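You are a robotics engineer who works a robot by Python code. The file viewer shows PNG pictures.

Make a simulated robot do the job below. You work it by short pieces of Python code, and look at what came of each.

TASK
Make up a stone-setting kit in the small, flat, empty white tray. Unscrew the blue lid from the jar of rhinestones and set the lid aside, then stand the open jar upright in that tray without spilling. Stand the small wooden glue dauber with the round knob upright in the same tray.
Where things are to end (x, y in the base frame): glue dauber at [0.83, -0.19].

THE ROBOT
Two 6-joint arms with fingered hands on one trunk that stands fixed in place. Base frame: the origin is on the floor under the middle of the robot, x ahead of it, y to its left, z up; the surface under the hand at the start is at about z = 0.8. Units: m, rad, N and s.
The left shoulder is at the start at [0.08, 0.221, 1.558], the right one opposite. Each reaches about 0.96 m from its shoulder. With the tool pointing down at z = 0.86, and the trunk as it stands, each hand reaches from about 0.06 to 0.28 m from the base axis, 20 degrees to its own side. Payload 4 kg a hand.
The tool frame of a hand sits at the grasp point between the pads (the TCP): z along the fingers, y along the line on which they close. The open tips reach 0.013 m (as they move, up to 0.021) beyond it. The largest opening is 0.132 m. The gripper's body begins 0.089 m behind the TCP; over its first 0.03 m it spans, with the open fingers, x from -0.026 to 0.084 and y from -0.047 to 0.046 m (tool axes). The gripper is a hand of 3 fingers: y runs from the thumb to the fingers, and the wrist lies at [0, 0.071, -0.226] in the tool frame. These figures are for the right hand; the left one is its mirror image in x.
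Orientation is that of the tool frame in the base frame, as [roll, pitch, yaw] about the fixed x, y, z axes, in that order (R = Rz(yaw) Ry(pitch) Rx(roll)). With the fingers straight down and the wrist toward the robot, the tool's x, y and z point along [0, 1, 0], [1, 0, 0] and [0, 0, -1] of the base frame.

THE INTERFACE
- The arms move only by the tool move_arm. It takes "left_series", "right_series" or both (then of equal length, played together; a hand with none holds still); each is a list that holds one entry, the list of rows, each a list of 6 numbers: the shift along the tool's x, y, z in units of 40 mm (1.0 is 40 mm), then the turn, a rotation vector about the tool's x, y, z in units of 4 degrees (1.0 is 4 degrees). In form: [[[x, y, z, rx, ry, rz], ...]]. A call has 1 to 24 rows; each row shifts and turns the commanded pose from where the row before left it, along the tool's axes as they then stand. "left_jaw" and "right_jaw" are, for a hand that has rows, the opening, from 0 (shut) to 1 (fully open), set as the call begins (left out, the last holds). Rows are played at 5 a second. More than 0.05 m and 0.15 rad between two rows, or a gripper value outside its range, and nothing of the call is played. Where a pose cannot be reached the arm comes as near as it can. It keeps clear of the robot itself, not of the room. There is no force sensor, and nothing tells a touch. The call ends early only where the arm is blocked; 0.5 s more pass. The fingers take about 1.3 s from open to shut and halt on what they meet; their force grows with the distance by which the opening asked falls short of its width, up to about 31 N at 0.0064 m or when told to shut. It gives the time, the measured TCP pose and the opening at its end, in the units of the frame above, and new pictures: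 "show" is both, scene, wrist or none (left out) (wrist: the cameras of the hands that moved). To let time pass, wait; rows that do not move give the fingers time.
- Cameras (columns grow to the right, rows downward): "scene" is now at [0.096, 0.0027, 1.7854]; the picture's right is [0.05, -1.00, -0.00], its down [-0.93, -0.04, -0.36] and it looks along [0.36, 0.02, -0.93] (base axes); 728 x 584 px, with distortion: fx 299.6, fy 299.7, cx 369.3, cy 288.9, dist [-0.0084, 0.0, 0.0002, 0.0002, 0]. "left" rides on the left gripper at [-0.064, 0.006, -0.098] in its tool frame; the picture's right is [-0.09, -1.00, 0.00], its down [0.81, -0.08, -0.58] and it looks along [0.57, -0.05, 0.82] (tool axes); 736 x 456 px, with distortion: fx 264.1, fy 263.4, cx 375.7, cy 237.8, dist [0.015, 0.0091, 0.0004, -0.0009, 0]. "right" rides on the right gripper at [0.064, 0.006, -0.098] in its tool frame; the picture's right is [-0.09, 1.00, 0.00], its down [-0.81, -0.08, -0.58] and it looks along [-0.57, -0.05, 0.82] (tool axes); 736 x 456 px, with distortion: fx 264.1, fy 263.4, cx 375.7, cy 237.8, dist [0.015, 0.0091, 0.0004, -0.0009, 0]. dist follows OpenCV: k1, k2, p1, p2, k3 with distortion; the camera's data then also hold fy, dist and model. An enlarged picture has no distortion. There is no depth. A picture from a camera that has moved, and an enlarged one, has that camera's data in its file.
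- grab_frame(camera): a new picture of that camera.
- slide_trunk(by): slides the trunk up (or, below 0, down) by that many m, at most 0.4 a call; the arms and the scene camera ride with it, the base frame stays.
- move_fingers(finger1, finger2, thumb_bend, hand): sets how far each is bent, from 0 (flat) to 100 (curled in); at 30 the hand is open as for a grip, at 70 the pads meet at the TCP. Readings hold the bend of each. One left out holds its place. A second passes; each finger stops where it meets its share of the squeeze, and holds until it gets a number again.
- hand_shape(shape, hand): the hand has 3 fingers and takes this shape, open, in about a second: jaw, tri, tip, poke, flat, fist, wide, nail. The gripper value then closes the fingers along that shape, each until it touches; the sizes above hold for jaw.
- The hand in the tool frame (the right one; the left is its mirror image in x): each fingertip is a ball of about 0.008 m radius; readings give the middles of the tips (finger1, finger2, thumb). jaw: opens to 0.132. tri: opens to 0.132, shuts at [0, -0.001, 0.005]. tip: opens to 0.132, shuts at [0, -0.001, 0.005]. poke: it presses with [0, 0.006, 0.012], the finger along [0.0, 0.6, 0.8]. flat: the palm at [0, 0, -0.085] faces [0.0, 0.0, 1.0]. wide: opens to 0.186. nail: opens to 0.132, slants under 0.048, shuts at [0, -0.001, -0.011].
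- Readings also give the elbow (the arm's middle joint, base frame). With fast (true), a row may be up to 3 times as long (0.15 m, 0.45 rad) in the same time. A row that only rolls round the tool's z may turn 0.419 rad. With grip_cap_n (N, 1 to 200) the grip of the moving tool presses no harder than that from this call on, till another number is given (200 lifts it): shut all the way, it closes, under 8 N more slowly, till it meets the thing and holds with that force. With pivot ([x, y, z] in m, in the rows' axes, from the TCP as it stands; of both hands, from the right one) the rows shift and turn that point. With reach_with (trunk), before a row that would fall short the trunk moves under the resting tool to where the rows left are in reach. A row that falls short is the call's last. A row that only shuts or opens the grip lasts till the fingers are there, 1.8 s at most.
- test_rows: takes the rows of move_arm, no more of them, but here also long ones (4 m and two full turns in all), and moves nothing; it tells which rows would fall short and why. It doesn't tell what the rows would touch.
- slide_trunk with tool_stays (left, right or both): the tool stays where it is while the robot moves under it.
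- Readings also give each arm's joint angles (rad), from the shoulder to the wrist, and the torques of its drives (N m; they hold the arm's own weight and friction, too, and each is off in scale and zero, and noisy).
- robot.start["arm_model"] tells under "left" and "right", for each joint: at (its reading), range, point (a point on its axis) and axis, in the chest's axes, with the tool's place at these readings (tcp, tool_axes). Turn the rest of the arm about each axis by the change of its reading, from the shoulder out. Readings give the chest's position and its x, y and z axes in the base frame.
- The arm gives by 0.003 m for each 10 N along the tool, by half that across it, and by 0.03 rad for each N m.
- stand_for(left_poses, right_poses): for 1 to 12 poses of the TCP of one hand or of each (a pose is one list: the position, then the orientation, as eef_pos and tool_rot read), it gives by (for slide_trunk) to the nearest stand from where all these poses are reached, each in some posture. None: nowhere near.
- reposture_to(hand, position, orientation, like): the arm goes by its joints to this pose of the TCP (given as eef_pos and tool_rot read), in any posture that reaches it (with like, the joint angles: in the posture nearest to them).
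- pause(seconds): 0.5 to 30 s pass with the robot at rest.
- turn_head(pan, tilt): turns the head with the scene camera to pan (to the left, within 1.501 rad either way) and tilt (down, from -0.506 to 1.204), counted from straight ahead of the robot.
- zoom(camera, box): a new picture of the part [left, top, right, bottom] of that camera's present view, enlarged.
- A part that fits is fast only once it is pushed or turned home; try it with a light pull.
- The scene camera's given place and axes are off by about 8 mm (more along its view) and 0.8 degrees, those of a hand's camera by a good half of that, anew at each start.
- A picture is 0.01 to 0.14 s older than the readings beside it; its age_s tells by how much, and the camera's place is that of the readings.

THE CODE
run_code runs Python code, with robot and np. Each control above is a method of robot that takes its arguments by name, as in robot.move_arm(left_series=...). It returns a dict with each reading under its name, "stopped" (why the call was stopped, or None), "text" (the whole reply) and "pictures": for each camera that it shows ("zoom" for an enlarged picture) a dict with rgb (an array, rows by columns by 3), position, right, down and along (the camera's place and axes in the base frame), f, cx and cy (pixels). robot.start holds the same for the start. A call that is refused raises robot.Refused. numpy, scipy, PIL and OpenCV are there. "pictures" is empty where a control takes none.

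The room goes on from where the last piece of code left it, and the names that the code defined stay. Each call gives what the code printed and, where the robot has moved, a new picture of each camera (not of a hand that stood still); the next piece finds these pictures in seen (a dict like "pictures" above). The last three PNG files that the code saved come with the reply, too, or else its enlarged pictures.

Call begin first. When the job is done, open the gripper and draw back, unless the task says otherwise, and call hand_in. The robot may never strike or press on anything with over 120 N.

Request:
begin()

```text
The code runs in /workdir/runs/start0.
clock: 0.0
left_eef_pos: [0.5996, 0.2208, 0.9418]
left_tool_rot: [-3.14, 0.0, 1.57]
left_finger_gap: 0.132
left_shape: jaw
left_bend: [30.0, 30.0, 30.0]
left_fingertips: [[-0.0122, 0.0748, 0.0055], [0.0117, 0.0735, 0.0053], [0.0001, -0.0746, 0.0031]]
left_joint angles: [0.0, 0.677, 0.0, 0.648, 0.0, -2.021, 0.0]
left_joint torques: [0.62, 19.71, -1.12, 5.74, 0.04, -0.1, 0.0]
left_elbow: [0.3446, 0.2229, 1.2907]
right_eef_pos: [0.6014, -0.2207, 0.9426]
right_tool_rot: [-3.138, 0.0, 1.571]
right_finger_gap: 0.1318
right_shape: jaw
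right_bend: [30.0, 30.0, 30.0]
right_fingertips: [[0.0124, 0.0736, 0.0052], [-0.0112, 0.0747, 0.0051], [0.0006, -0.0747, 0.0044]]
right_joint angles: [0.0, 0.677, 0.0, 0.651, 0.0, -2.023, 0.0]
right_joint torques: [0.81, 22.68, -2.8, 5.69, -0.15, -0.71, 0.14]
right_elbow: [0.3428, -0.2224, 1.2894]
trunk travel left (down, up): [-0.811, 0.029]
chest position: [0.0052, 0.0, 1.5584]
chest axes: [[1.0, 0.0, -0.0036], [0.0, 1.0, 0.0], [0.0036, 0.0, 1.0]]
head pan, tilt: [0.045, 1.201]
at 0 s; pictures: scene, right, left
```

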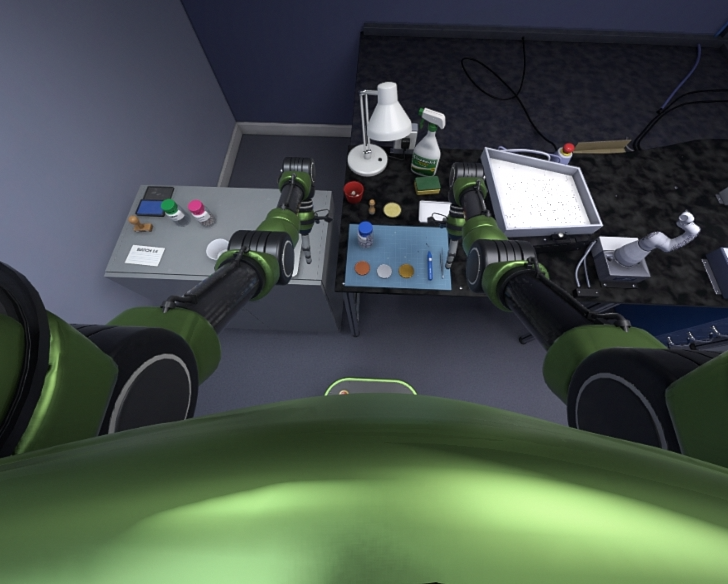

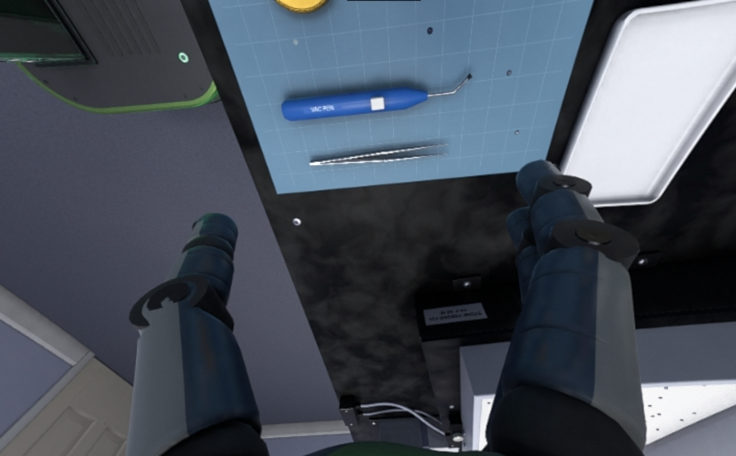

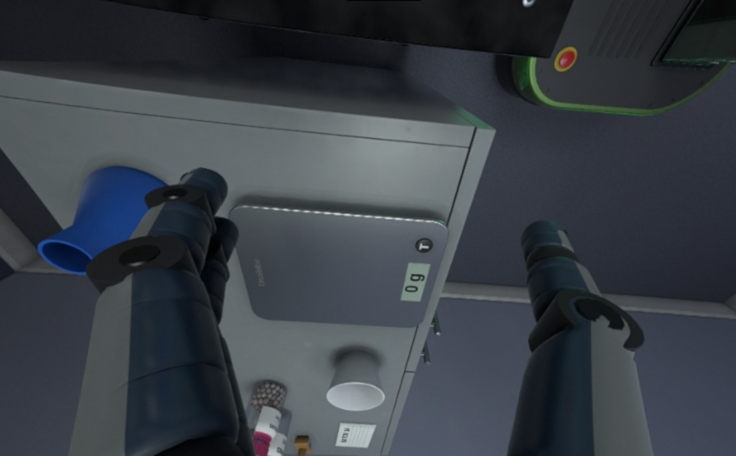

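```python
import json
print({k:(v if k not in('pictures',) else None) for k,v in robot.start.items() if k not in ('text',)})
z=robot.zoom(camera='scene',box=[335,170,475,300])
from PIL import Image
p=z['pictures']['zoom'];print(p['rgb'].shape,{k:v for k,v in p.items() if k!='rgb'})
Image.fromarray(p['rgb']).save('a.png')
z=robot.zoom(camera='scene',box=[320,60,620,320])
Image.fromarray(z['pictures']['zoom']['rgb']).save('b.png')
z=robot.zoom(camera='scene',box=[90,150,350,320])
Image.fromarray(z['pictures']['zoom']['rgb']).save('c.png')
```

```text
{'stopped': None, 'clock': 0.0, 'left_eef_pos': [0.5996, 0.2208, 0.9418], 'left_tool_rot': [-3.14, 0.0, 1.57], 'left_finger_gap': 0.132, 'left_shape': 'jaw', 'left_bend': [30.0, 30.0, 30.0], 'left_fingertips': [[-0.0122, 0.0748, 0.0055], [0.0117, 0.0735, 0.0053], [0.0001, -0.0746, 0.0031]], 'left_joint angles': [0.0, 0.677, 0.0, 0.648, 0.0, -2.021, 0.0], 'left_joint torques': [0.62, 19.71, -1.12, 5.74, 0.04, -0.1, 0.0], 'left_elbow': [0.3446, 0.2229, 1.2907], 'right_eef_pos': [0.6014, -0.2207, 0.9426], 'right_tool_rot': [-3.138, 0.0, 1.571], 'right_finger_gap': 0.1318, 'right_shape': 'jaw', 'right_bend': [30.0, 30.0, 30.0], 'right_fingertips': [[0.0124, 0.0736, 0.0052], [-0.0112, 0.0747, 0.0051], [0.0006, -0.0747, 0.0044]], 'right_joint angles': [0.0, 0.677, 0.0, 0.651, 0.0, -2.023, 0.0], 'right_joint torques': [0.81, 22.68, -2.8, 5.69, -0.15, -0.71, 0.14], 'right_elbow': [0.3428, -0.2224, 1.2894], 'trunk travel left (down, up)': [-0.811, 0.029], 'chest position': [0.0052, 0.0, 1.5584], 'chest axes': [[1.0, 0.0, -0.0036], [0.0, 1.0, 0.0], [0.0036, 0.0, 1.0]], 'head pan, tilt': [0.045, 1.201], 'pictures': None, 'arm_model': {'left': {'at': [0.0, 0.67719, 0.0, 0.64822, 0.0, -2.02109, 0.0], 'range': [[-1.8675, 1.8675], [-1.15192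, 2.16421], [0.0, 0.0], [0.03491, 2.56563], [-2.86234, 2.86234], [-2.00713, 2.00713], [-3.00197, 3.00197]], 'point': [[0.074, 0.2208, 0.104], [0.0744, 0.2208, 0.0004], [0.1452, 0.2208, -0.087], [0.3399, 0.2208, -0.2671], [0.4371, 0.2208, -0.3302], [0.6629, 0.2208, -0.3859], [0.6182, 0.2208, -0.4398]], 'axis': [[-0.0036, 0.0, 1.0], [0.0, -1.0, 0.0], [0.0, 0.0, 0.0], [0.0, -1.0, 0.0], [-0.9709, 0.0, 0.2395], [0.0, -1.0, 0.0], [0.6382, 0.0, 0.7699]], 'slides': [False, False, False, False, False, False, False], 'tcp': [0.5935, 0.2208, -0.6119], 'tool_axes': [[0.0, 1.0, 0.0], [1.0, 0.0, 0.006], [0.006, 0.0, -1.0]]}, 'right': {'at': [0.0, 0.67649, 0.0, 0.65136, -0.00017, -2.02353, 0.00017], 'range': [[-1.8675, 1.8675], [-1.15192, 2.16421], [0.0, 0.0], [0.03491, 2.56563], [-2.86234, 2.86234], [-2.00713, 2.00713], [-3.00197, 3.00197]], 'point': [[0.074, -0.2208, 0.104], [0.0744, -0.2208, 0.0004], [0.1452, -0.2208, -0.0871], [0.3397, -0.2208, -0.2673], [0.4371, -0.2208, -0.3301], [0.663, -0.2208, -0.3853], [0.6183, -0.2208, -0.4391]], 'axis': [[0.0036, 0.0, -1.0], [0.0, -1.0, 0.0], [0.0, 0.0, 0.0], [0.0, -1.0, 0.0], [0.9715, 0.0, -0.2371], [0.0001, -1.0, 0.0001], [-0.6382, -0.0001, -0.7698]], 'slides': [False, False, False, False, False, False, False], 'tcp': [0.5936, -0.2208, -0.6113], 'tool_axes': [[0.0, 1.0, -0.0002], [1.0, 0.0, 0.0059], [0.0059, -0.0002, -1.0]]}}}
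(581, 728, 3) {'position': array([0.096 , 0.0027, 1.7854]), 'right': array([ 4.53e-02, -9.99e-01, -2.00e-04]), 'down': array([-0.9324, -0.0422, -0.359 ]), 'along': array([ 0.3586,  0.0164, -0.9333]), 'f': 1337.0, 'cx': 204.2, 'cy': 531.6, 'age_s': 0.099}
at 0 s; pictures: a.png, b.png, c.png
```

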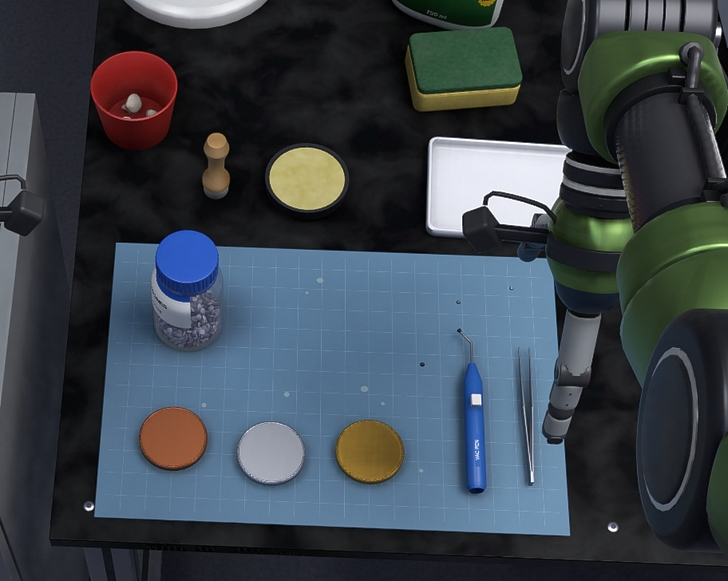

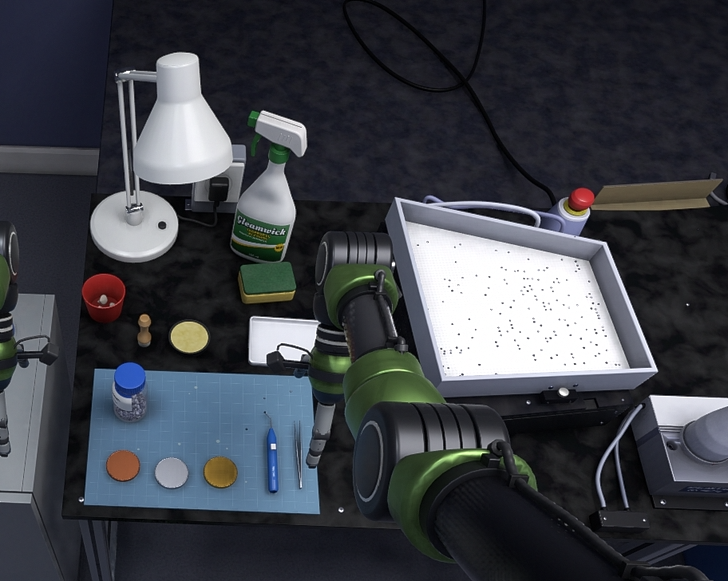

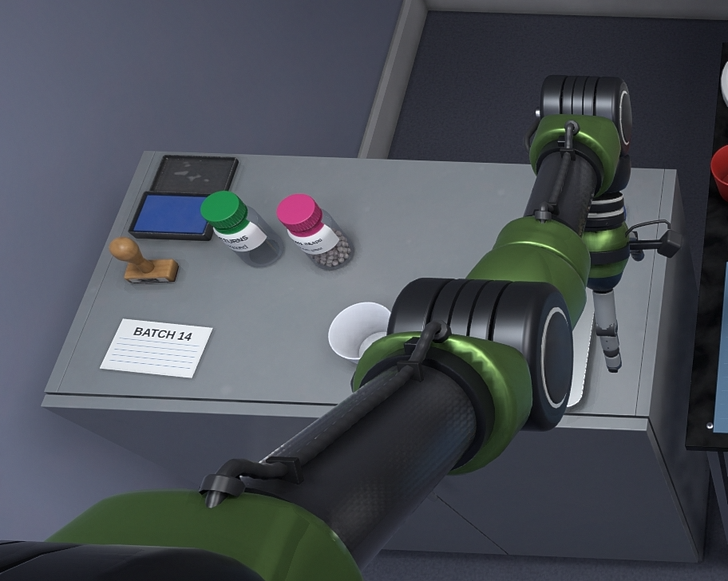

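```python
import numpy as np, cv2
from PIL import Image
from scipy.spatial.transform import Rotation as Rot
np.set_printoptions(precision=4,suppress=True,linewidth=150)
def ray(p,u,v):
    d=np.array(p['along'])+np.array(p['right'])*(u-p['cx'])/p['f']+np.array(p['down'])*(v-p['cy'])/p.get('fy',p['f'])
    return np.array(p['position']),d/np.linalg.norm(d)
def hit(p,u,v,z):
    o,d=ray(p,u,v); return o+d*(z-o[2])/d[2]
def proj(p,P):
    d=np.array(P)-np.array(p['position']); a=d@p['along']
    return np.array([p['cx']+p['f']*(d@p['right'])/a,p['cy']+p.get('fy',p['f'])*(d@p['down'])/a])
def zm(cam,box,name=None):
    p=robot.zoom(camera=cam,box=[int(b) for b in box])['pictures']['zoom']
    if name: Image.fromarray(p['rgb']).save(name)
    return p
A=zm('scene',[335,170,475,300])
for n,uv in dict(jarbase=(188,325),dauberbase=(216,190),trayFL=(427,235),trayBL=(430,138),matNL=(96,516),matNR=(569,535),matFL=(116,243),cup=(135,130),pad=(307,180),c1=(172,438),c2=(271,452),c3=(369,451),tableNL=(50,541)).items():
    print(n,hit(A,*uv,0.8))
B=zm('scene',[345,190,395,255],'a.png')
print({k:v for k,v in B.items() if k!='rgb'},B['rgb'].shape)
print(robot.start['pictures'].keys(), {k:v for k,v in robot.start['pictures']['right'].items() if k!='rgb'})
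print(robot.start['text'])
```

```text
jarbase [0.6597 0.042  0.8   ]
dauberbase [0.7953 0.0242 0.8   ]
trayFL [ 0.7574 -0.1597  0.8   ]
trayBL [ 0.8589 -0.1639  0.8   ]
matNL [0.484  0.1064 0.8   ]
matNR [ 0.4848 -0.2676  0.8   ]
matFL [0.7372 0.108  0.8   ]
cup [0.8556 0.0991 0.8   ]
pad [ 0.8093 -0.0552  0.8   ]
c1 [0.5547 0.0498 0.8   ]
c2 [ 0.5459 -0.0308  0.8   ]
c3 [ 0.5504 -0.1099  0.8   ]
tableNL [0.4612 0.141  0.8   ]
{'position': array([0.096 , 0.0027, 1.7854]), 'right': array([ 0.0453, -0.999 , -0.0002]), 'down': array([-0.9324, -0.0422, -0.359 ]), 'along': array([ 0.3586,  0.0164, -0.9333]), 'f': 2672.4, 'cx': 357.6, 'cy': 883.1, 'age_s': 0.099} (581, 728, 3)
dict_keys(['scene', 'right', 'left']) {'position': array([ 0.6052, -0.1573,  1.0406]), 'right': array([ 0.9957, -0.0927, -0.0012]), 'down': array([-0.075 , -0.8138,  0.5763]), 'along': array([-0.0544, -0.5738, -0.8172]), 'f': 264.1, 'cx': 375.7, 'cy': 237.8, 'fy': 263.4, 'dist': array([ 0.015 ,  0.0091,  0.0004, -0.0009,  0.    ]), 'model': 'radial', 'age_s': 0.11}
clock: 0.0
left_eef_pos: [0.5996, 0.2208, 0.9418]
left_tool_rot: [-3.14, 0.0, 1.57]
left_finger_gap: 0.132
left_shape: jaw
left_bend: [30.0, 30.0, 30.0]
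left_fingertips: [[-0.0122, 0.0748, 0.0055], [0.0117, 0.0735, 0.0053], [0.0001, -0.0746, 0.0031]]
left_joint angles: [0.0, 0.677, 0.0, 0.648, 0.0, -2.021, 0.0]
left_joint torques: [0.62, 19.71, -1.12, 5.74, 0.04, -0.1, 0.0]
left_elbow: [0.3446, 0.2229, 1.2907]
right_eef_pos: [0.6014, -0.2207, 0.9426]
right_tool_rot: [-3.138, 0.0, 1.571]
right_finger_gap: 0.1318
right_shape: jaw
right_bend: [30.0, 30.0, 30.0]
right_fingertips: [[0.0124, 0.0736, 0.0052], [-0.0112, 0.0747, 0.0051], [0.0006, -0.0747, 0.0044]]
right_joint angles: [0.0, 0.677, 0.0, 0.651, 0.0, -2.023, 0.0]
right_joint torques: [0.81, 22.68, -2.8, 5.69, -0.15, -0.71, 0.14]
right_elbow: [0.3428, -0.2224, 1.2894]
trunk travel left (down, up): [-0.811, 0.029]
chest position: [0.0052, 0.0, 1.5584]
chest axes: [[1.0, 0.0, -0.0036], [0.0, 1.0, 0.0], [0.0036, 0.0, 1.0]]
head pan, tilt: [0.045, 1.201]
at 0 s; pictures: a.png
```

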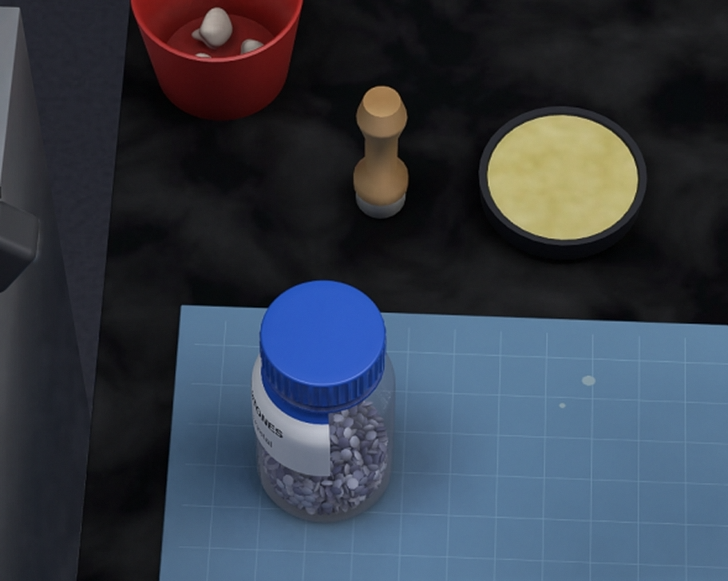

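```python
import time
AM=robot.start['arm_model']
IDX=[0,1,3,4,5,6]
def fk(side,q,chestz=1.5584,full=False):
    m=AM[side]; R=np.eye(3); t=np.zeros(3); pts=[];axs=[]
    for i in range(7):
        a=np.array(m['axis'][i],float); p=np.array(m['point'][i])
        pts.append(R@p+t)
        if np.linalg.norm(a)<0.5: axs.append(a); continue
        a=a/np.linalg.norm(a); axs.append(R@a)
        Ri=Rot.from_rotvec(a*(q[i]-m['at'][i])).as_matrix()
        t=t+R@(p-Ri@p); R=R@Ri
    P=R@np.array(m['tcp'])+t; T=R@np.array(m['tool_axes']).T
    C=np.array([[1,0,-0.0036],[0,1,0],[0.0036,0,1]]).T; c=np.array([0.0052,0,chestz])
    U,_,Vt=np.linalg.svd(C@T)
    if full: return C@P+c,U@Vt,[C@p+c for p in pts],[C@a for a in axs]
    return C@P+c,U@Vt
def ik(side,P,R,q0,chestz=1.5584,it=60):
    q=np.array(q0,float)
    for k in range(it):
        p,r,pts,axs=fk(side,q,chestz,True)
        e=np.r_[P-p,0.3*Rot.from_matrix(R@r.T).as_rotvec()]
        if np.linalg.norm(e)<1e-5: break
        J=np.array([np.r_[np.cross(axs[i],p-pts[i]),0.3*axs[i]] for i in IDX]).T
        dq=J.T@np.linalg.solve(J@J.T+1e-5*np.eye(6),e)
        dq*=min(1,0.4/np.abs(dq).max()); q[IDX]+=dq
    return q,np.linalg.norm(e)
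def margin(side,q):
    rg=np.array(AM[side]['range']); return min(min(q[i]-rg[i,0],rg[i,1]-q[i]) for i in IDX)
def ikall(side,P,R,chestz=1.5584):
    sols=[]
    for j5 in(-2,-0.7,0.7,2):
      for j6 in(-1.2,1.2):
        q,e=ik(side,P,R,[0,0.6,0,1.0,j5,j6,0],chestz)
        q=(q+np.pi)%(2*np.pi)-np.pi
        if e<1e-3 and q[3]>0 and abs(q[0])<1.87 and not any(np.abs(q-s).max()<0.02 for s in sols): sols.append(q)
    return sols
for s in('left','right'):
    print(fk(s,robot.start[s+'_joint angles']))
def Rdown(yaw):  # yaw = direction of tool y in base, deg
    a=np.radians(yaw); y=np.array([np.cos(a),np.sin(a),0]); z=np.array([0,0,-1.]); return np.array([np.cross(y,z),y,z]).T
for s in('left','right'):
  for cz in (1.5584,1.40):
    print(s,cz)
    for yaw in range(-180,180,30):
        print(yaw,[(np.round(q[IDX],2).tolist(),round(margin(s,q),2)) for q in ikall(s,np.array([0.66,0.04,0.89]),Rdown(yaw),cz)])
```

```text
(array([0.5963, 0.2208, 0.9442]), array([[ 0.    ,  1.    ,  0.0021],
       [ 1.    ,  0.    ,  0.    ],
       [ 0.    ,  0.0021, -1.    ]]))
(array([ 0.5969, -0.2207,  0.9451]), array([[-0.0001,  1.    ,  0.003 ],
       [ 1.    ,  0.0001,  0.0001],
       [ 0.0001,  0.003 , -1.    ]]))
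left 1.5584
-180 [([-0.34, 0.55, 0.71, -0.38, -0.62, -2.56], np.float64(0.44)), ([-0.34, 0.55, 0.71, 2.76, 0.62, 0.58], np.float64(0.1))]
-150 [([-0.39, 0.69, 0.45, -0.76, -0.83, -1.78], np.float64(0.42)), ([-0.39, 0.69, 0.45, 2.38, 0.83, 1.36], np.float64(0.42))]
-120 []
-90 []
-60 []
-30 []
0 []
30 []
60 []
90 []
120 [([-0.22, 0.65, 0.52, 0.72, -0.8, 1.89], np.float64(0.49)), ([-0.22, 0.65, 0.52, -2.42, 0.8, -1.25], np.float64(0.44))]
150 [([-0.27, 0.54, 0.72, -2.85, 0.6, -0.43], np.float64(0.01)), ([-0.27, 0.54, 0.72, 0.29, -0.6, 2.71], np.float64(0.29))]
left 1.4
-180 [([-0.34, 0.45, 1.33, -0.24, -1.13, -2.77], np.float64(0.23)), ([-0.34, 0.45, 1.33, 2.9, 1.13, 0.37], np.float64(-0.04))]
-150 [([-0.39, 0.52, 1.23, -0.56, -1.32, -2.2], np.float64(0.69)), ([-0.39, 0.52, 1.23, 2.59, 1.32, 0.94], np.float64(0.28))]
-120 [([-0.42, 0.63, 1.04, -0.69, -1.58, -1.71], np.float64(0.43)), ([-0.42, 0.63, 1.04, 2.45, 1.58, 1.43], np.float64(0.41))]
-90 [([-0.41, 0.78, 0.77, -0.65, -1.81, -1.24], np.float64(0.2)), ([-0.41, 0.78, 0.77, 2.49, 1.81, 1.91], np.float64(0.2))]
-60 [([-0.37, 1.02, 0.31, -0.43, -1.88, -0.69], np.float64(0.13)), ([-0.37, 1.02, 0.31, 2.71, 1.88, 2.45], np.float64(0.13)), ([-0.37, 1.11, 0.12, 2.72, 1.79, 2.5], np.float64(0.08))]
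-30 []
0 []
30 [([-0.22, 0.96, 0.43, 0.48, -1.9, 0.78], np.float64(0.11)), ([-0.22, 0.96, 0.43, -2.66, 1.9, -2.36], np.float64(0.11))]
60 [([-0.19, 0.76, 0.81, -2.47, 1.78, -1.83], np.float64(0.23)), ([-0.19, 0.76, 0.81, 0.67, -1.78, 1.31], np.float64(0.23))]
90 [([-0.19, 0.61, 1.07, 0.68, -1.54, 1.79], np.float64(0.47)), ([-0.19, 0.61, 1.07, -2.46, 1.54, -1.36], np.float64(0.4))]
120 [([-0.22, 0.51, 1.25, 0.52, -1.28, 2.28], np.float64(0.72)), ([-0.22, 0.51, 1.25, -2.62, 1.28, -0.86], np.float64(0.24))]
150 [([-0.27, 0.45, 1.34, 0.18, -1.11, 2.87], np.float64(0.13)), ([-0.27, 0.45, 1.34, -2.96, 1.11, -0.27], np.float64(-0.1))]
right 1.5584
-180 []
-150 [([-0.41, 0.73, 0.37, -2.96, 0.41, -0.26], np.float64(-0.1)), ([-0.41, 0.88, 0.05, 0.3, -0.25, 2.76], np.float64(0.02)), ([-0.41, 0.73, 0.37, 0.18, -0.41, 2.89], np.float64(0.12))]
-120 []
-90 []
-60 []
-30 []
0 []
30 []
60 []
90 []
120 []
150 []
right 1.4
-180 [([-0.47, 0.55, 1.17, -0.33, -1.11, -2.61], np.float64(0.39)), ([-0.47, 0.55, 1.17, 2.81, 1.11, 0.53], np.float64(0.05))]
-150 [([-0.41, 0.53, 1.21, 0.08, -1.05, 3.01], np.float64(-0.01)), ([-0.41, 0.53, 1.21, -3.06, 1.05, -0.13], np.float64(-0.19))]
-120 [([-0.35, 0.58, 1.13, -2.68, 1.18, -0.76], np.float64(0.18)), ([-0.35, 0.58, 1.13, 0.46, -1.18, 2.38], np.float64(0.62))]
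-90 [([-0.32, 0.69, 0.94, 0.67, -1.41, 1.85], np.float64(0.59)), ([-0.32, 0.69, 0.94, -2.47, 1.41, -1.29], np.float64(0.39))]
-60 [([-0.31, 0.87, 0.61, -2.46, 1.63, -1.79], np.float64(0.38)), ([-0.31, 0.87, 0.61, 0.68, -1.63, 1.35], np.float64(0.38))]
-30 []
0 []
30 []
60 []
90 []
120 [([-0.53, 0.79, 0.76, -0.7, -1.56, -1.55], np.float64(0.45)), ([-0.53, 0.79, 0.76, 2.44, 1.56, 1.59], np.float64(0.42))]
150 [([-0.52, 0.64, 1.03, -0.61, -1.32, -2.05], np.float64(0.69)), ([-0.52, 0.64, 1.03, 2.53, 1.32, 1.09], np.float64(0.33))]
at 0 s; pictures: none, as the robot has not moved
```

```python
def Rside(side,az,pitch):
    # fingers point along azimuth az (deg), pitched down by pitch, camera up
    a=np.radians(az);p=np.radians(pitch)
    z=np.array([np.cos(a)*np.cos(p),np.sin(a)*np.cos(p),-np.sin(p)])
    up=np.array([np.cos(a)*np.sin(p),np.sin(a)*np.sin(p),np.cos(p)])
    x=up if side=='right' else -up
    return np.array([x,np.cross(z,x),z]).T
def show(side,P,R,cz):
    return [(np.round(q[IDX],2).tolist(),round(float(margin(side,q)),2)) for q in ikall(side,np.array(P),R,cz) if margin(side,q)>0]
for cz in (1.40,1.28):
  for s,azs in(('right',(0,20,40,60,80)),('left',(0,-20,-40,-60,-80))):
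    for az in azs:
        print(cz,s,az,'jar',show(s,[0.66,0.04,0.835],Rside(s,az,10),cz),'\n       tray',show(s,[0.81,-0.25,0.84],Rside(s,az,10),cz))
```

```text
1.4 right 0 jar [([-0.49, 0.17, 1.01, 2.41, -0.33, -0.78], 0.45), ([-0.49, 0.17, 1.01, -0.73, 0.33, 2.36], 0.64)] 
       tray []
1.4 right 20 jar [([-0.29, 0.2, 0.98, -1.35, 0.78, 2.83], 0.17), ([-0.29, 0.2, 0.98, 1.79, -0.78, -0.31], 0.94)] 
       tray []
1.4 right 40 jar [([-0.14, 0.38, 0.71, 1.59, -1.24, -0.35], 0.67), ([-0.14, 0.38, 0.71, -1.55, 1.24, 2.79], 0.21)] 
       tray []
1.4 right 60 jar [] 
       tray []
1.4 right 80 jar [] 
       tray []
1.4 left 0 jar [([-0.3, 0.08, 1.13, 2.03, -0.45, -0.45], 0.83), ([-0.3, 0.08, 1.13, -1.11, 0.45, 2.7], 0.31)] 
       tray []
1.4 left -20 jar [([-0.1, 0.15, 1.05, -1.47, 0.95, 2.89], 0.11), ([-0.1, 0.15, 1.05, 1.68, -0.95, -0.25], 1.01)] 
       tray []
1.4 left -40 jar [([0.04, 0.36, 0.74, 1.51, -1.39, -0.34], 0.61), ([0.04, 0.36, 0.74, -1.63, 1.39, 2.8], 0.2)] 
       tray []
1.4 left -60 jar [] 
       tray []
1.4 left -80 jar [] 
       tray []
1.28 right 0 jar [([-0.49, 0.07, 1.51, 0.98, -0.26, 0.69], 1.05), ([-0.49, 0.07, 1.51, -2.16, 0.26, -2.45], 0.55)] 
       tray [([0.19, 0.4, 1.07, 1.48, -0.89, 0.1], 1.04)]
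1.28 right 20 jar [([-0.29, 0.09, 1.49, 1.37, -0.77, 0.26], 1.08), ([-0.29, 0.09, 1.49, -1.77, 0.77, -2.88], 0.12)] 
       tray [([0.3, 0.62, 0.71, 1.49, -1.34, -0.1], 0.67)]
1.28 right 40 jar [([-0.14, 0.22, 1.32, 1.44, -1.26, 0.12], 0.74)] 
       tray []
1.28 right 60 jar [([-0.06, 0.45, 0.98, 1.42, -1.67, -0.04], 0.34)] 
       tray []
1.28 right 80 jar [] 
       tray []
1.28 left 0 jar [([-0.3, -0.02, 1.61, 1.2, -0.44, 0.46], 0.96), ([-0.3, -0.02, 1.61, -1.94, 0.44, -2.68], 0.32)] 
       tray []
1.28 left -20 jar [([-0.1, 0.05, 1.54, 1.4, -0.97, 0.22], 1.03), ([-0.1, 0.05, 1.54, -1.74, 0.97, -2.92], 0.08)] 
       tray []
1.28 left -40 jar [([0.04, 0.21, 1.33, 1.44, -1.44, 0.1], 0.57)] 
       tray []
1.28 left -60 jar [([0.09, 0.46, 0.97, 1.4, -1.82, -0.07], 0.19)] 
       tray []
1.28 left -80 jar [] 
       tray []
at 0 s; pictures: none, as the robot has not moved
```

```python
def pose_of(r,s): return np.array(r[s+'_eef_pos']),Rot.from_euler('xyz',r[s+'_tool_rot']).as_matrix()
last=robot.start
cmd={s:pose_of(last,s) for s in('left','right')}
LOG=[]
def upd(r):
    global last
    last=r; LOG.append({k:v for k,v in r.items() if k not in('pictures','text')})
    if r.get('stopped'): print('STOPPED:',r['stopped']); print(r['text'])
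    return r
def Q(s): return np.array(last[s+'_joint angles'])
def CZ(): return last['chest position'][2]
def status(sides=('left','right')):
    for s in sides:
        P,R=pose_of(last,s)
        print(s,'P',P,'dP(mm)',np.round((P-cmd[s][0])*1000,1),'dR(deg)',np.round(np.degrees(Rot.from_matrix(R@cmd[s][1].T).as_rotvec()),2),'gap',last[s+'_finger_gap'],'bend',last[s+'_bend'],'\n   q',Q(s)[IDX],'tq',np.array(last[s+'_joint torques'])[IDX])
    print('chest',last['chest position'],'clock',last['clock'])
def to_rows(start,poses):
    P,R=start; rows=[]
    for P2,R2 in poses:
        rows.append(np.r_[R.T@(P2-P)/0.04,Rot.from_matrix(R.T@R2).as_rotvec()/np.radians(4)].tolist()); P,R=P2,R2
    return rows
def line(start,P2,R2=None,step=0.02,ang=5,n=None,ease=True):
    P,R=start; P2=np.array(P2,float); R2=R if R2 is None else R2
    w=Rot.from_matrix(R.T@R2).as_rotvec()
    if n is None: n=max(1,int(np.ceil(max(np.linalg.norm(P2-P)/step,np.degrees(np.linalg.norm(w))/ang))))
    ts=np.arange(1,n+1)/n
    if ease and n>=3:
        v=np.r_[0.5,np.ones(n-1),0.5]; ts=np.cumsum(v)/v.sum()
    return [(P+(P2-P)*t,R@Rot.from_rotvec(w*t).as_matrix()) for t in ts]
def play(left=None,right=None,**kw):
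    paths={s:list(p) for s,p in(('left',left),('right',right)) if p}
    n=max(len(p) for p in paths.values())
    for p in paths.values(): p+= [p[-1]]*(n-len(p))
    for i in range(0,n,24):
        a={s+'_series':[to_rows(cmd[s],p[i:i+24])] for s,p in paths.items()}
        r=upd(robot.move_arm(**a,**kw))
        for s,p in paths.items(): cmd[s]=p[i:i+24][-1]
        if r['stopped']: return r
    return r
def go(s,P,R=None,step=0.02,ang=5,**kw): return play(**{s:line(cmd[s],P,R,step,ang)},**kw)
def jpath(s,q1,q0=None,cz=None,step=0.03,ang=6):
    q0=Q(s) if q0 is None else q0; cz=CZ() if cz is None else cz
    q1=np.array(q1,float)
    if len(q1)==6: q1=np.insert(q1,2,0)
    for n in range(2,200):
        ps=[fk(s,q0+(q1-q0)*k/n,cz) for k in range(n+1)]
        if all(np.linalg.norm(a[0]-b[0])<step and np.degrees(Rot.from_matrix(a[1].T@b[1]).magnitude())<ang for a,b in zip(ps,ps[1:])): break
    return ps[1:]
def check(s,poses,q0=None,cz=None,verbose=True):
    q=Q(s) if q0 is None else q0; cz=CZ() if cz is None else cz; worst=9;we=0;jump=0;qs=[]
    for P,R in poses:
        q2,e=ik(s,P,R,q,cz); jump=max(jump,np.abs(q2-q).max()); q=q2; worst=min(worst,margin(s,q)); we=max(we,e); qs.append(q)
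    if verbose: print(s,'n',len(poses),'min margin %.2f err %.4f jump %.2f'%(worst,we,jump),'end q',q[IDX])
    return qs
pl=jpath('left',[0,0.62,1.25,0,-1.95,0]);pr=jpath('right',[0,0.62,1.25,0,-1.95,0])
print(len(pl),pl[0],pl[-1]); print([p[0] for p in pl])
```

```text
8 (array([0.6194, 0.2208, 0.9598]), array([[ 0.    ,  0.9969,  0.079 ],
       [ 1.    ,  0.    ,  0.    ],
       [ 0.    ,  0.079 , -0.9969]])) (array([0.7395, 0.2208, 1.1151]), array([[ 0.    ,  0.815 ,  0.5795],
       [ 1.    ,  0.    ,  0.    ],
       [ 0.    ,  0.5795, -0.815 ]]))
[array([0.6194, 0.2208, 0.9598]), array([0.6413, 0.2208, 0.9773]), array([0.6617, 0.2208, 0.9965]), array([0.6807, 0.2208, 1.0173]), array([0.6981, 0.2208, 1.0397]), array([0.7138, 0.2208, 1.0636]), array([0.7276, 0.2208, 1.0887]), array([0.7395, 0.2208, 1.1151])]
at 0 s; pictures: none, as the robot has not moved
```

```python
cz=1.31
print(show('right',[0.56,-0.2,1.0],Rside('right',0,15),cz))
print(show('left',[0.56,0.2,1.0],Rside('left',0,15),cz))
for yaw in (-150,-120,-90,-60,60,90,120,150):
    print(yaw,show('left',[0.55,0.2,1.0],Rdown(yaw),cz), show('left',[0.66,0.04,0.89],Rdown(yaw),cz),show('left',[0.66,0.04,0.96],Rdown(yaw),cz))
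```

```text
[([0.19, -0.25, 2.29, 1.04, -1.1, 0.84], 0.28), ([0.19, -0.25, 2.29, -2.1, 1.1, -2.3], 0.28)]
[([0.19, -0.25, 2.29, 1.04, -1.1, 0.84], 0.28), ([0.19, -0.25, 2.29, -2.1, 1.1, -2.3], 0.28)]
-150 [([-0.14, 0.38, 2.11, -0.43, -1.88, -2.74], 0.13), ([-0.14, 0.38, 2.11, 2.72, 1.88, 0.4], 0.13)] [([-0.39, 0.57, 1.41, -0.54, -1.52, -2.32], 0.49), ([-0.39, 0.57, 1.41, 2.6, 1.52, 0.82], 0.26)] [([-0.39, 0.64, 1.5, -0.54, -1.66, -2.41], 0.35), ([-0.39, 0.64, 1.5, 2.6, 1.66, 0.73], 0.26)]
-120 [] [([-0.42, 0.66, 1.24, -0.71, -1.76, -1.87], 0.25), ([-0.42, 0.66, 1.24, 2.43, 1.76, 1.27], 0.25)] [([-0.42, 0.73, 1.34, -0.74, -1.88, -1.98], 0.12), ([-0.42, 0.73, 1.34, 2.41, 1.88, 1.16], 0.12)]
-90 [] [] []
-60 [] [] []
60 [] [([-0.19, 0.76, 1.06, 0.72, -1.98, 1.49], 0.03), ([-0.19, 0.76, 1.06, -2.42, 1.98, -1.66], 0.03)] []
90 [] [([-0.19, 0.65, 1.27, -2.45, 1.72, -1.2], 0.29), ([-0.19, 0.65, 1.27, 0.69, -1.72, 1.94], 0.29)] [([-0.19, 0.71, 1.37, -2.43, 1.84, -1.1], 0.16), ([-0.19, 0.71, 1.37, 0.72, -1.84, 2.04], 0.16)]
120 [([0.09, 0.43, 2.03, -2.44, 2.01, -0.69], 0.0), ([0.09, 0.43, 2.03, 0.7, -2.01, 2.45], 0.0)] [([-0.22, 0.56, 1.43, -2.64, 1.49, -0.74], 0.22), ([-0.22, 0.56, 1.43, 0.5, -1.49, 2.4], 0.52)] [([-0.22, 0.63, 1.52, -2.65, 1.63, -0.67], 0.22), ([-0.22, 0.63, 1.52, 0.5, -1.63, 2.48], 0.38)]
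150 [([0.04, 0.38, 2.12, 0.36, -1.86, 2.8], 0.15), ([0.04, 0.38, 2.12, -2.78, 1.86, -0.34], 0.08)] [([-0.27, 0.51, 1.52, 0.16, -1.34, 2.91], 0.09)] [([-0.27, 0.58, 1.61, 0.16, -1.51, 2.94], 0.06)]
at 0 s; pictures: none, as the robot has not moved
```

```python
qa=np.array([0,0.1,0,1.7,0,-1.95,0]); 
qb=np.array([0.19,-0.25,0,2.29,1.04,-1.1,0.84])
p1=jpath('right',qa); p2=jpath('right',qb,qa)
print(np.array([p[0] for p in p1+p2]))
ql=np.array([0.0,-0.2,0,2.25,0.7,-1.6,1.6])
p3=jpath('left',ql,qa); print(np.array([p[0] for p in p3])); print(p3[-1][1])
```

```text
[[ 0.599  -0.2207  0.9413]
 [ 0.5973 -0.2207  0.9426]
 [ 0.5918 -0.2207  0.9492]
 [ 0.5827 -0.2207  0.9611]
 [ 0.5699 -0.2207  0.9782]
 [ 0.5537 -0.2207  1.0005]
 [ 0.5596 -0.2164  1.0077]
 [ 0.5651 -0.2123  1.0162]
 [ 0.57   -0.2085  1.0257]
 [ 0.5743 -0.2051  1.0364]
 [ 0.578  -0.202   1.0481]
 [ 0.581  -0.1994  1.0607]
 [ 0.5833 -0.1972  1.0741]
 [ 0.5849 -0.1955  1.0882]
 [ 0.5857 -0.1943  1.1029]
 [ 0.5857 -0.1935  1.1181]
 [ 0.5849 -0.1932  1.1337]
 [ 0.5834 -0.1934  1.1497]
 [ 0.5811 -0.1939  1.1659]
 [ 0.5781 -0.1948  1.1823]
 [ 0.5744 -0.196   1.1988]
 [ 0.57   -0.1975  1.2153]
 [ 0.5649 -0.1992  1.2319]
 [ 0.5593 -0.2011  1.2484]]
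[[0.5542 0.2195 1.0067]
 [0.5537 0.2182 1.013 ]
 [0.5523 0.2167 1.0194]
 [0.5498 0.215  1.0258]
 [0.5464 0.213  1.0322]
 [0.5421 0.2106 1.0384]
 [0.5369 0.2078 1.0446]
 [0.5309 0.2043 1.0507]
 [0.5241 0.2002 1.0567]
 [0.5166 0.1954 1.0627]
 [0.5085 0.1898 1.0688]
 [0.4997 0.1835 1.075 ]
 [0.4904 0.1763 1.0815]
 [0.4805 0.1682 1.0883]
 [0.4701 0.1594 1.0955]
 [0.4592 0.1497 1.1034]]
[[-0.9056 -0.0026  0.4241]
 [-0.0035  1.     -0.0015]
 [-0.4241 -0.0029 -0.9056]]
at 0 s; pictures: none, as the robot has not moved
```

```python
r=play(left=jpath('left',qa),right=jpath('right',qa)); status()
ql=np.array([0.1,-0.15,0,2.3,0.7,-1.5,1.6])
r=play(left=jpath('left',ql,qa),right=jpath('right',qb,qa)); status()
```

```text
left P [0.6011 0.2203 0.9399] dP(mm) [ 47.4  -0.5 -60.6] dR(deg) [ 0.24 26.15  0.01] gap 0.132 bend [30.0, 30.0, 30.0] 
   q [-0.002  0.569  0.846 -0.003 -2.019  0.003] tq [ 0.96 18.9   5.82  0.   -0.02  0.02]
right P [ 0.6011 -0.2202  0.9407] dP(mm) [ 47.4   0.5 -59.8] dR(deg) [-0.08 30.62  0.05] gap 0.1318 bend [30.0, 30.0, 30.0] 
   q [ 0.     0.663  0.672  0.    -2.016  0.   ] tq [ 1.09 23.33  5.64 -0.11 -0.77  0.19]
chest [0.0051, 0.0, 1.5584] clock 0.9
left P [0.6234 0.1931 1.102 ] dP(mm) [116.3   0.7 -54.1] dR(deg) [-0.09 26.05 -0.1 ] gap 0.132 bend [30.0, 30.0, 30.0] 
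   q [ 0.058  0.358  1.641  0.658 -1.723  1.801] tq [ 1.26 14.88  6.01  0.44  0.62  0.02]
right P [ 0.7306 -0.2014  1.1532] dP(mm) [171.3  -0.3 -95.2] dR(deg) [-0.05 30.38  0.01] gap 0.1318 bend [30.0, 30.0, 30.0] 
   q [ 0.103  0.339  1.634  0.789 -1.344  1.251] tq [ 0.64 18.07  7.21  0.49  0.34  0.06]
chest [0.0049, 0.0003, 1.5583] clock 5.9
at 6 s; pictures: scene, right, left
```

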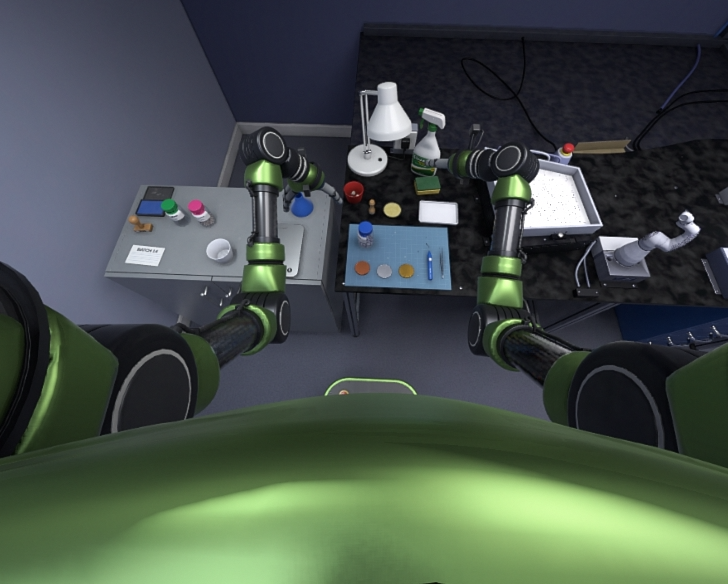

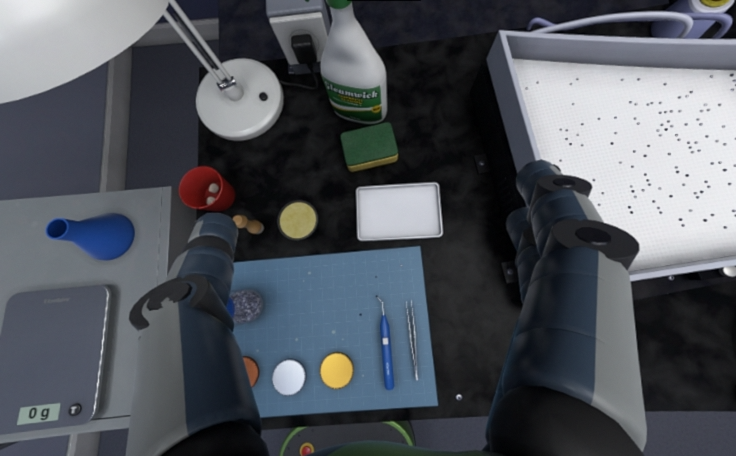

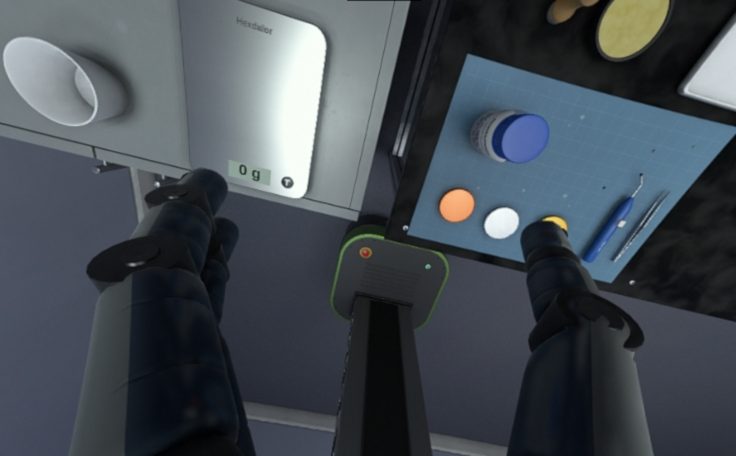

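```python
print(LOG[0]); print(last['text'])
class Off(Exception): pass
def sync(*sides):
    for s in sides or ('left','right'): cmd[s]=pose_of(last,s)
def play(left=None,right=None,tol=(0.008,2.5),**kw):
    paths={s:list(p) for s,p in(('left',left),('right',right)) if p}
    n=max(len(p) for p in paths.values())
    for p in paths.values(): p+= [p[-1]]*(n-len(p))
    for i in range(0,n,24):
        a={s+'_series':[to_rows(cmd[s],p[i:i+24])] for s,p in paths.items()}
        r=upd(robot.move_arm(**a,**kw))
        for s,p in paths.items(): cmd[s]=p[i:i+24][-1]
        for s in paths:
            P,R=pose_of(r,s)
            if r['stopped'] or np.linalg.norm(P-cmd[s][0])>tol[0] or np.degrees(Rot.from_matrix(R@cmd[s][1].T).magnitude())>tol[1]:
                print(r['text']); status(); raise Off(s)
    return r
def test(s,poses):
    r=robot.test_rows(**{s+'_series':[to_rows(cmd[s],poses)]}); print(r['text'].split('clock')[0][:900]); return r
sync()
VIEWS=[]
def snap(cam,box=None,name=None):
    p=robot.grab_frame(camera=cam)['pictures'][cam] if box is None else zm(cam,box)
    if name: Image.fromarray(p['rgb']).save(name)
    p=dict(p); p['cam']=cam
    if cam!='scene': p['tcp']=pose_of(last,cam)
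    VIEWS.append(p); print('view',len(VIEWS)-1,cam,p['rgb'].shape,'f',p['f'],'pos',p['position']); return p
S1=snap('scene',[335,170,475,300],'a.png')
R1=snap('right',[170,140,480,420],'b.png')
L1=snap('left',[400,0,736,300],'c.png')
R0=snap('right'); L0=snap('left'); S0=snap('scene')
```

```text
{'stopped': None, 'clock': 0.9, 'left_eef_pos': [0.6011, 0.2203, 0.9399], 'left_tool_rot': [3.05, -0.004, 1.57], 'left_finger_gap': 0.132, 'left_shape': 'jaw', 'left_bend': [30.0, 30.0, 30.0], 'left_fingertips': [[-0.0122, 0.0748, 0.0055], [0.0117, 0.0735, 0.0053], [0.0001, -0.0746, 0.0031]], 'left_joint angles': [-0.002, 0.569, 0.0, 0.846, -0.003, -2.019, 0.003], 'left_joint torques': [0.96, 18.9, -0.85, 5.82, 0.0, -0.02, 0.02], 'left_elbow': [0.3167, 0.2193, 1.263], 'right_eef_pos': [0.6011, -0.2202, 0.9407], 'right_tool_rot': [3.128, 0.001, 1.572], 'right_finger_gap': 0.1318, 'right_shape': 'jaw', 'right_bend': [30.0, 30.0, 30.0], 'right_fingertips': [[0.0124, 0.0736, 0.0052], [-0.0112, 0.0747, 0.0051], [0.0006, -0.0747, 0.0044]], 'right_joint angles': [0.0, 0.663, 0.0, 0.672, 0.0, -2.016, 0.0], 'right_joint torques': [1.09, 23.33, -3.68, 5.64, -0.11, -0.77, 0.19], 'right_elbow': [0.3412, -0.2195, 1.2878], 'right hand out of reach, approached as far as the arm can': 'row 1 (row 1: joint 5 at its end (1 is at the shoulder); short by 0.003 m and 0.087 rad)', "left joints allow a turn about the tool's z of": [2.967, -2.967], "right joints allow a turn about the tool's z of": [2.967, -2.967], 'trunk travel left (down, up)': [-0.811, 0.029], 'chest position': [0.0051, 0.0, 1.5584], 'chest axes': [[1.0, 0.0, -0.0036], [0.0, 1.0, 0.0], [0.0036, 0.0, 1.0]], 'head pan, tilt': [0.045, 1.201]}
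clock: 5.9
left_eef_pos: [0.6234, 0.1931, 1.102]
left_tool_rot: [3.112, 0.164, -2.991]
left_finger_gap: 0.132
left_shape: jaw
left_bend: [30.0, 30.0, 30.0]
left_fingertips: [[-0.0122, 0.0748, 0.0055], [0.0117, 0.0735, 0.0053], [0.0001, -0.0746, 0.0031]]
left_joint angles: [0.058, 0.358, 0.0, 1.641, 0.658, -1.723, 1.801]
left_joint torques: [1.26, 14.88, -1.28, 6.01, 0.44, 0.62, 0.02]
left_elbow: [0.2467, 0.2286, 1.2196]
right_eef_pos: [0.7306, -0.2014, 1.1532]
right_tool_rot: [3.139, -0.779, -0.002]
right_finger_gap: 0.1318
right_shape: jaw
right_bend: [30.0, 30.0, 30.0]
right_fingertips: [[0.0124, 0.0736, 0.0052], [-0.0112, 0.0747, 0.0051], [0.0006, -0.0747, 0.0044]]
right_joint angles: [0.103, 0.339, 0.0, 1.634, 0.789, -1.344, 1.251]
right_joint torques: [0.64, 18.07, -2.96, 7.21, 0.49, 0.34, 0.06]
right_elbow: [0.2381, -0.2374, 1.215]
left joints allow a turn about the tool's z of: [0.524, -1.222]
right joints allow a turn about the tool's z of: [1.396, -4.538]
trunk travel left (down, up): [-0.811, 0.029]
chest position: [0.0049, 0.0003, 1.5583]
chest axes: [[1.0, 0.0, -0.0029], [0.0, 1.0, 0.0001], [0.0029, -0.0001, 1.0]]
head pan, tilt: [0.045, 1.201]
view 0 scene (581, 728, 3) f 1337.0 pos [0.0949 0.0026 1.7855]
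view 1 right (454, 736, 3) f 430.9 pos [ 0.7069 -0.2076  1.2692]
view 2 left (454, 736, 3) f 404.4 pos [0.6701 0.202  1.2069]
view 3 right (456, 736, 3) f 264.1 pos [ 0.7069 -0.2076  1.2692]
view 4 left (456, 736, 3) f 264.1 pos [0.6701 0.202  1.2069]
view 5 scene (584, 728, 3) f 299.6 pos [0.0949 0.0026 1.7855]
at 6 s; pictures: a.png, b.png, c.png
```

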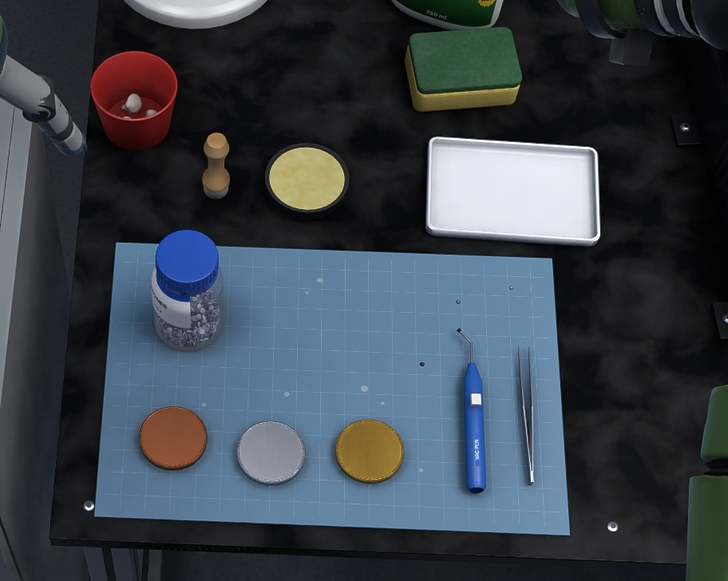

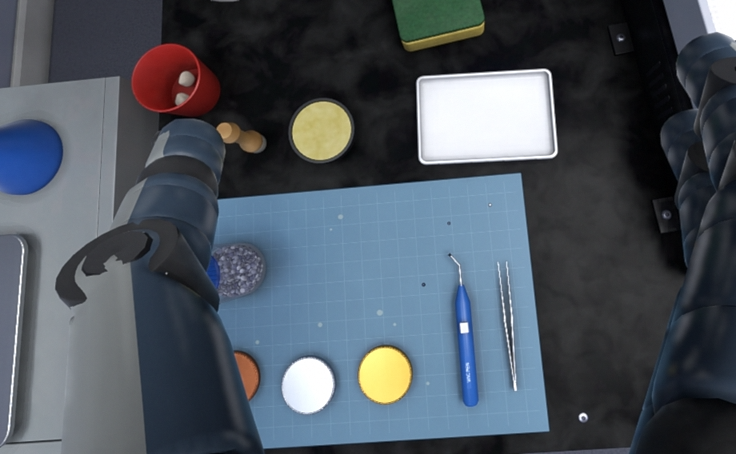

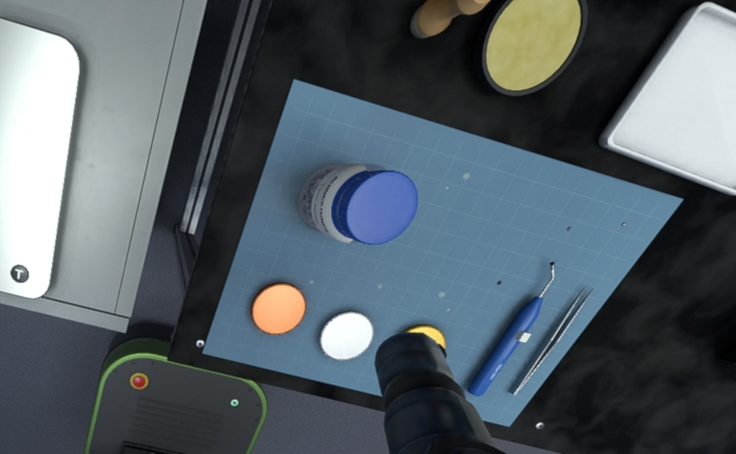

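```python
def tri(obs):
    M=np.zeros((3,3));b=np.zeros(3);rs=[]
    for p,u,v in obs:
        o,d=ray(p,u,v);W=np.eye(3)-np.outer(d,d);M+=W;b+=W@o;rs.append((o,W))
    X=np.linalg.solve(M,b); return X,[round(float(np.linalg.norm(W@(X-o)))*1000,1) for o,W in rs]
F={'mFL':[(0,116,243),(2,294,79)],'mFR':[(0,552,258),(1,521,173),(2,683,199)],'mNR':[(0,569,535),(1,549,431),(2,510,427)],'mNL':[(0,95,516),(2,203,353)],
'stone':[(0,422,364),(1,423.5,285),(2,499,283)],'g1':[(0,320,280),(1,340.5,217),(2,466,176)],'g2':[(0,364,389),(1,380,313),(2,441.5,295)],'g3':[(0,286.5,394),(1,320,325),(2,380,287)],
'scR':[(0,612.5,526),(1,583,417),(2,539.5,426)],'scL':[(0,89,506),(2,200,343.5)],'lid':[(0,187,255),(2,382,207)],'dtop':[(0,216,140),(1,226,132)],
'pad':[(0,307,177),(1,322,130),(2,535,36)],'tNL':[(0,427,235),(1,419,164),(2,600,143)],'tFL':[(0,429,137),(1,416,76),(2,702,1)],'tFR':[(0,599,147),(1,551,69)],'tNR':[(0,600,243),(1,557,157)]}
for k,o in F.items(): print(k,*tri([(VIEWS[i],u,v) for i,u,v in o]))
a=snap('scene',[340,60,620,280],'a.png'); b=snap('right',[0,0,400,250],'b.png'); c=snap('right',[400,0,736,330],'c.png')
```

```text
mFL [0.764  0.1077 0.7653] [5.5, 5.5]
mFR [ 0.7587 -0.2685  0.792 ] [12.2, 10.9, 7.8]
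mNR [ 0.4965 -0.2708  0.7904] [7.6, 9.4, 8.3]
mNL [0.4917 0.1078 0.7813] [1.6, 1.6]
stone [ 0.6473 -0.1536  0.792 ] [10.3, 10.2, 7.0]
g1 [ 0.7263 -0.0661  0.7932] [12.1, 10.5, 6.3]
g2 [ 0.6215 -0.1051  0.7915] [9.9, 10.0, 6.7]
g3 [ 0.6134 -0.0402  0.7922] [9.9, 10.1, 6.0]
scR [ 0.5065 -0.3066  0.788 ] [7.3, 9.7, 8.3]
scL [0.5013 0.1138 0.7784] [1.3, 1.3]
lid [0.6797 0.0392 0.882 ] [5.2, 5.2]
dtop [0.8167 0.0308 0.8548] [10.0, 10.0]
pad [ 0.823  -0.0521  0.8089] [14.1, 10.0, 6.9]
tNL [ 0.7762 -0.1582  0.798 ] [14.9, 12.2, 8.0]
tFL [ 0.8739 -0.1603  0.8064] [15.3, 12.3, 6.1]
tFR [ 0.901  -0.3247  0.7436] [7.2, 7.2]
tNR [ 0.7867 -0.3165  0.7552] [6.2, 6.2]
view 6 scene (581, 728, 3) f 770.7 pos [0.0949 0.0026 1.7855]
view 7 right (454, 736, 3) f 486.6 pos [ 0.7069 -0.2076  1.2692]
view 8 right (454, 736, 3) f 367.4 pos [ 0.7069 -0.2076  1.2692]
at 6 s; pictures: a.png, b.png, c.png
```

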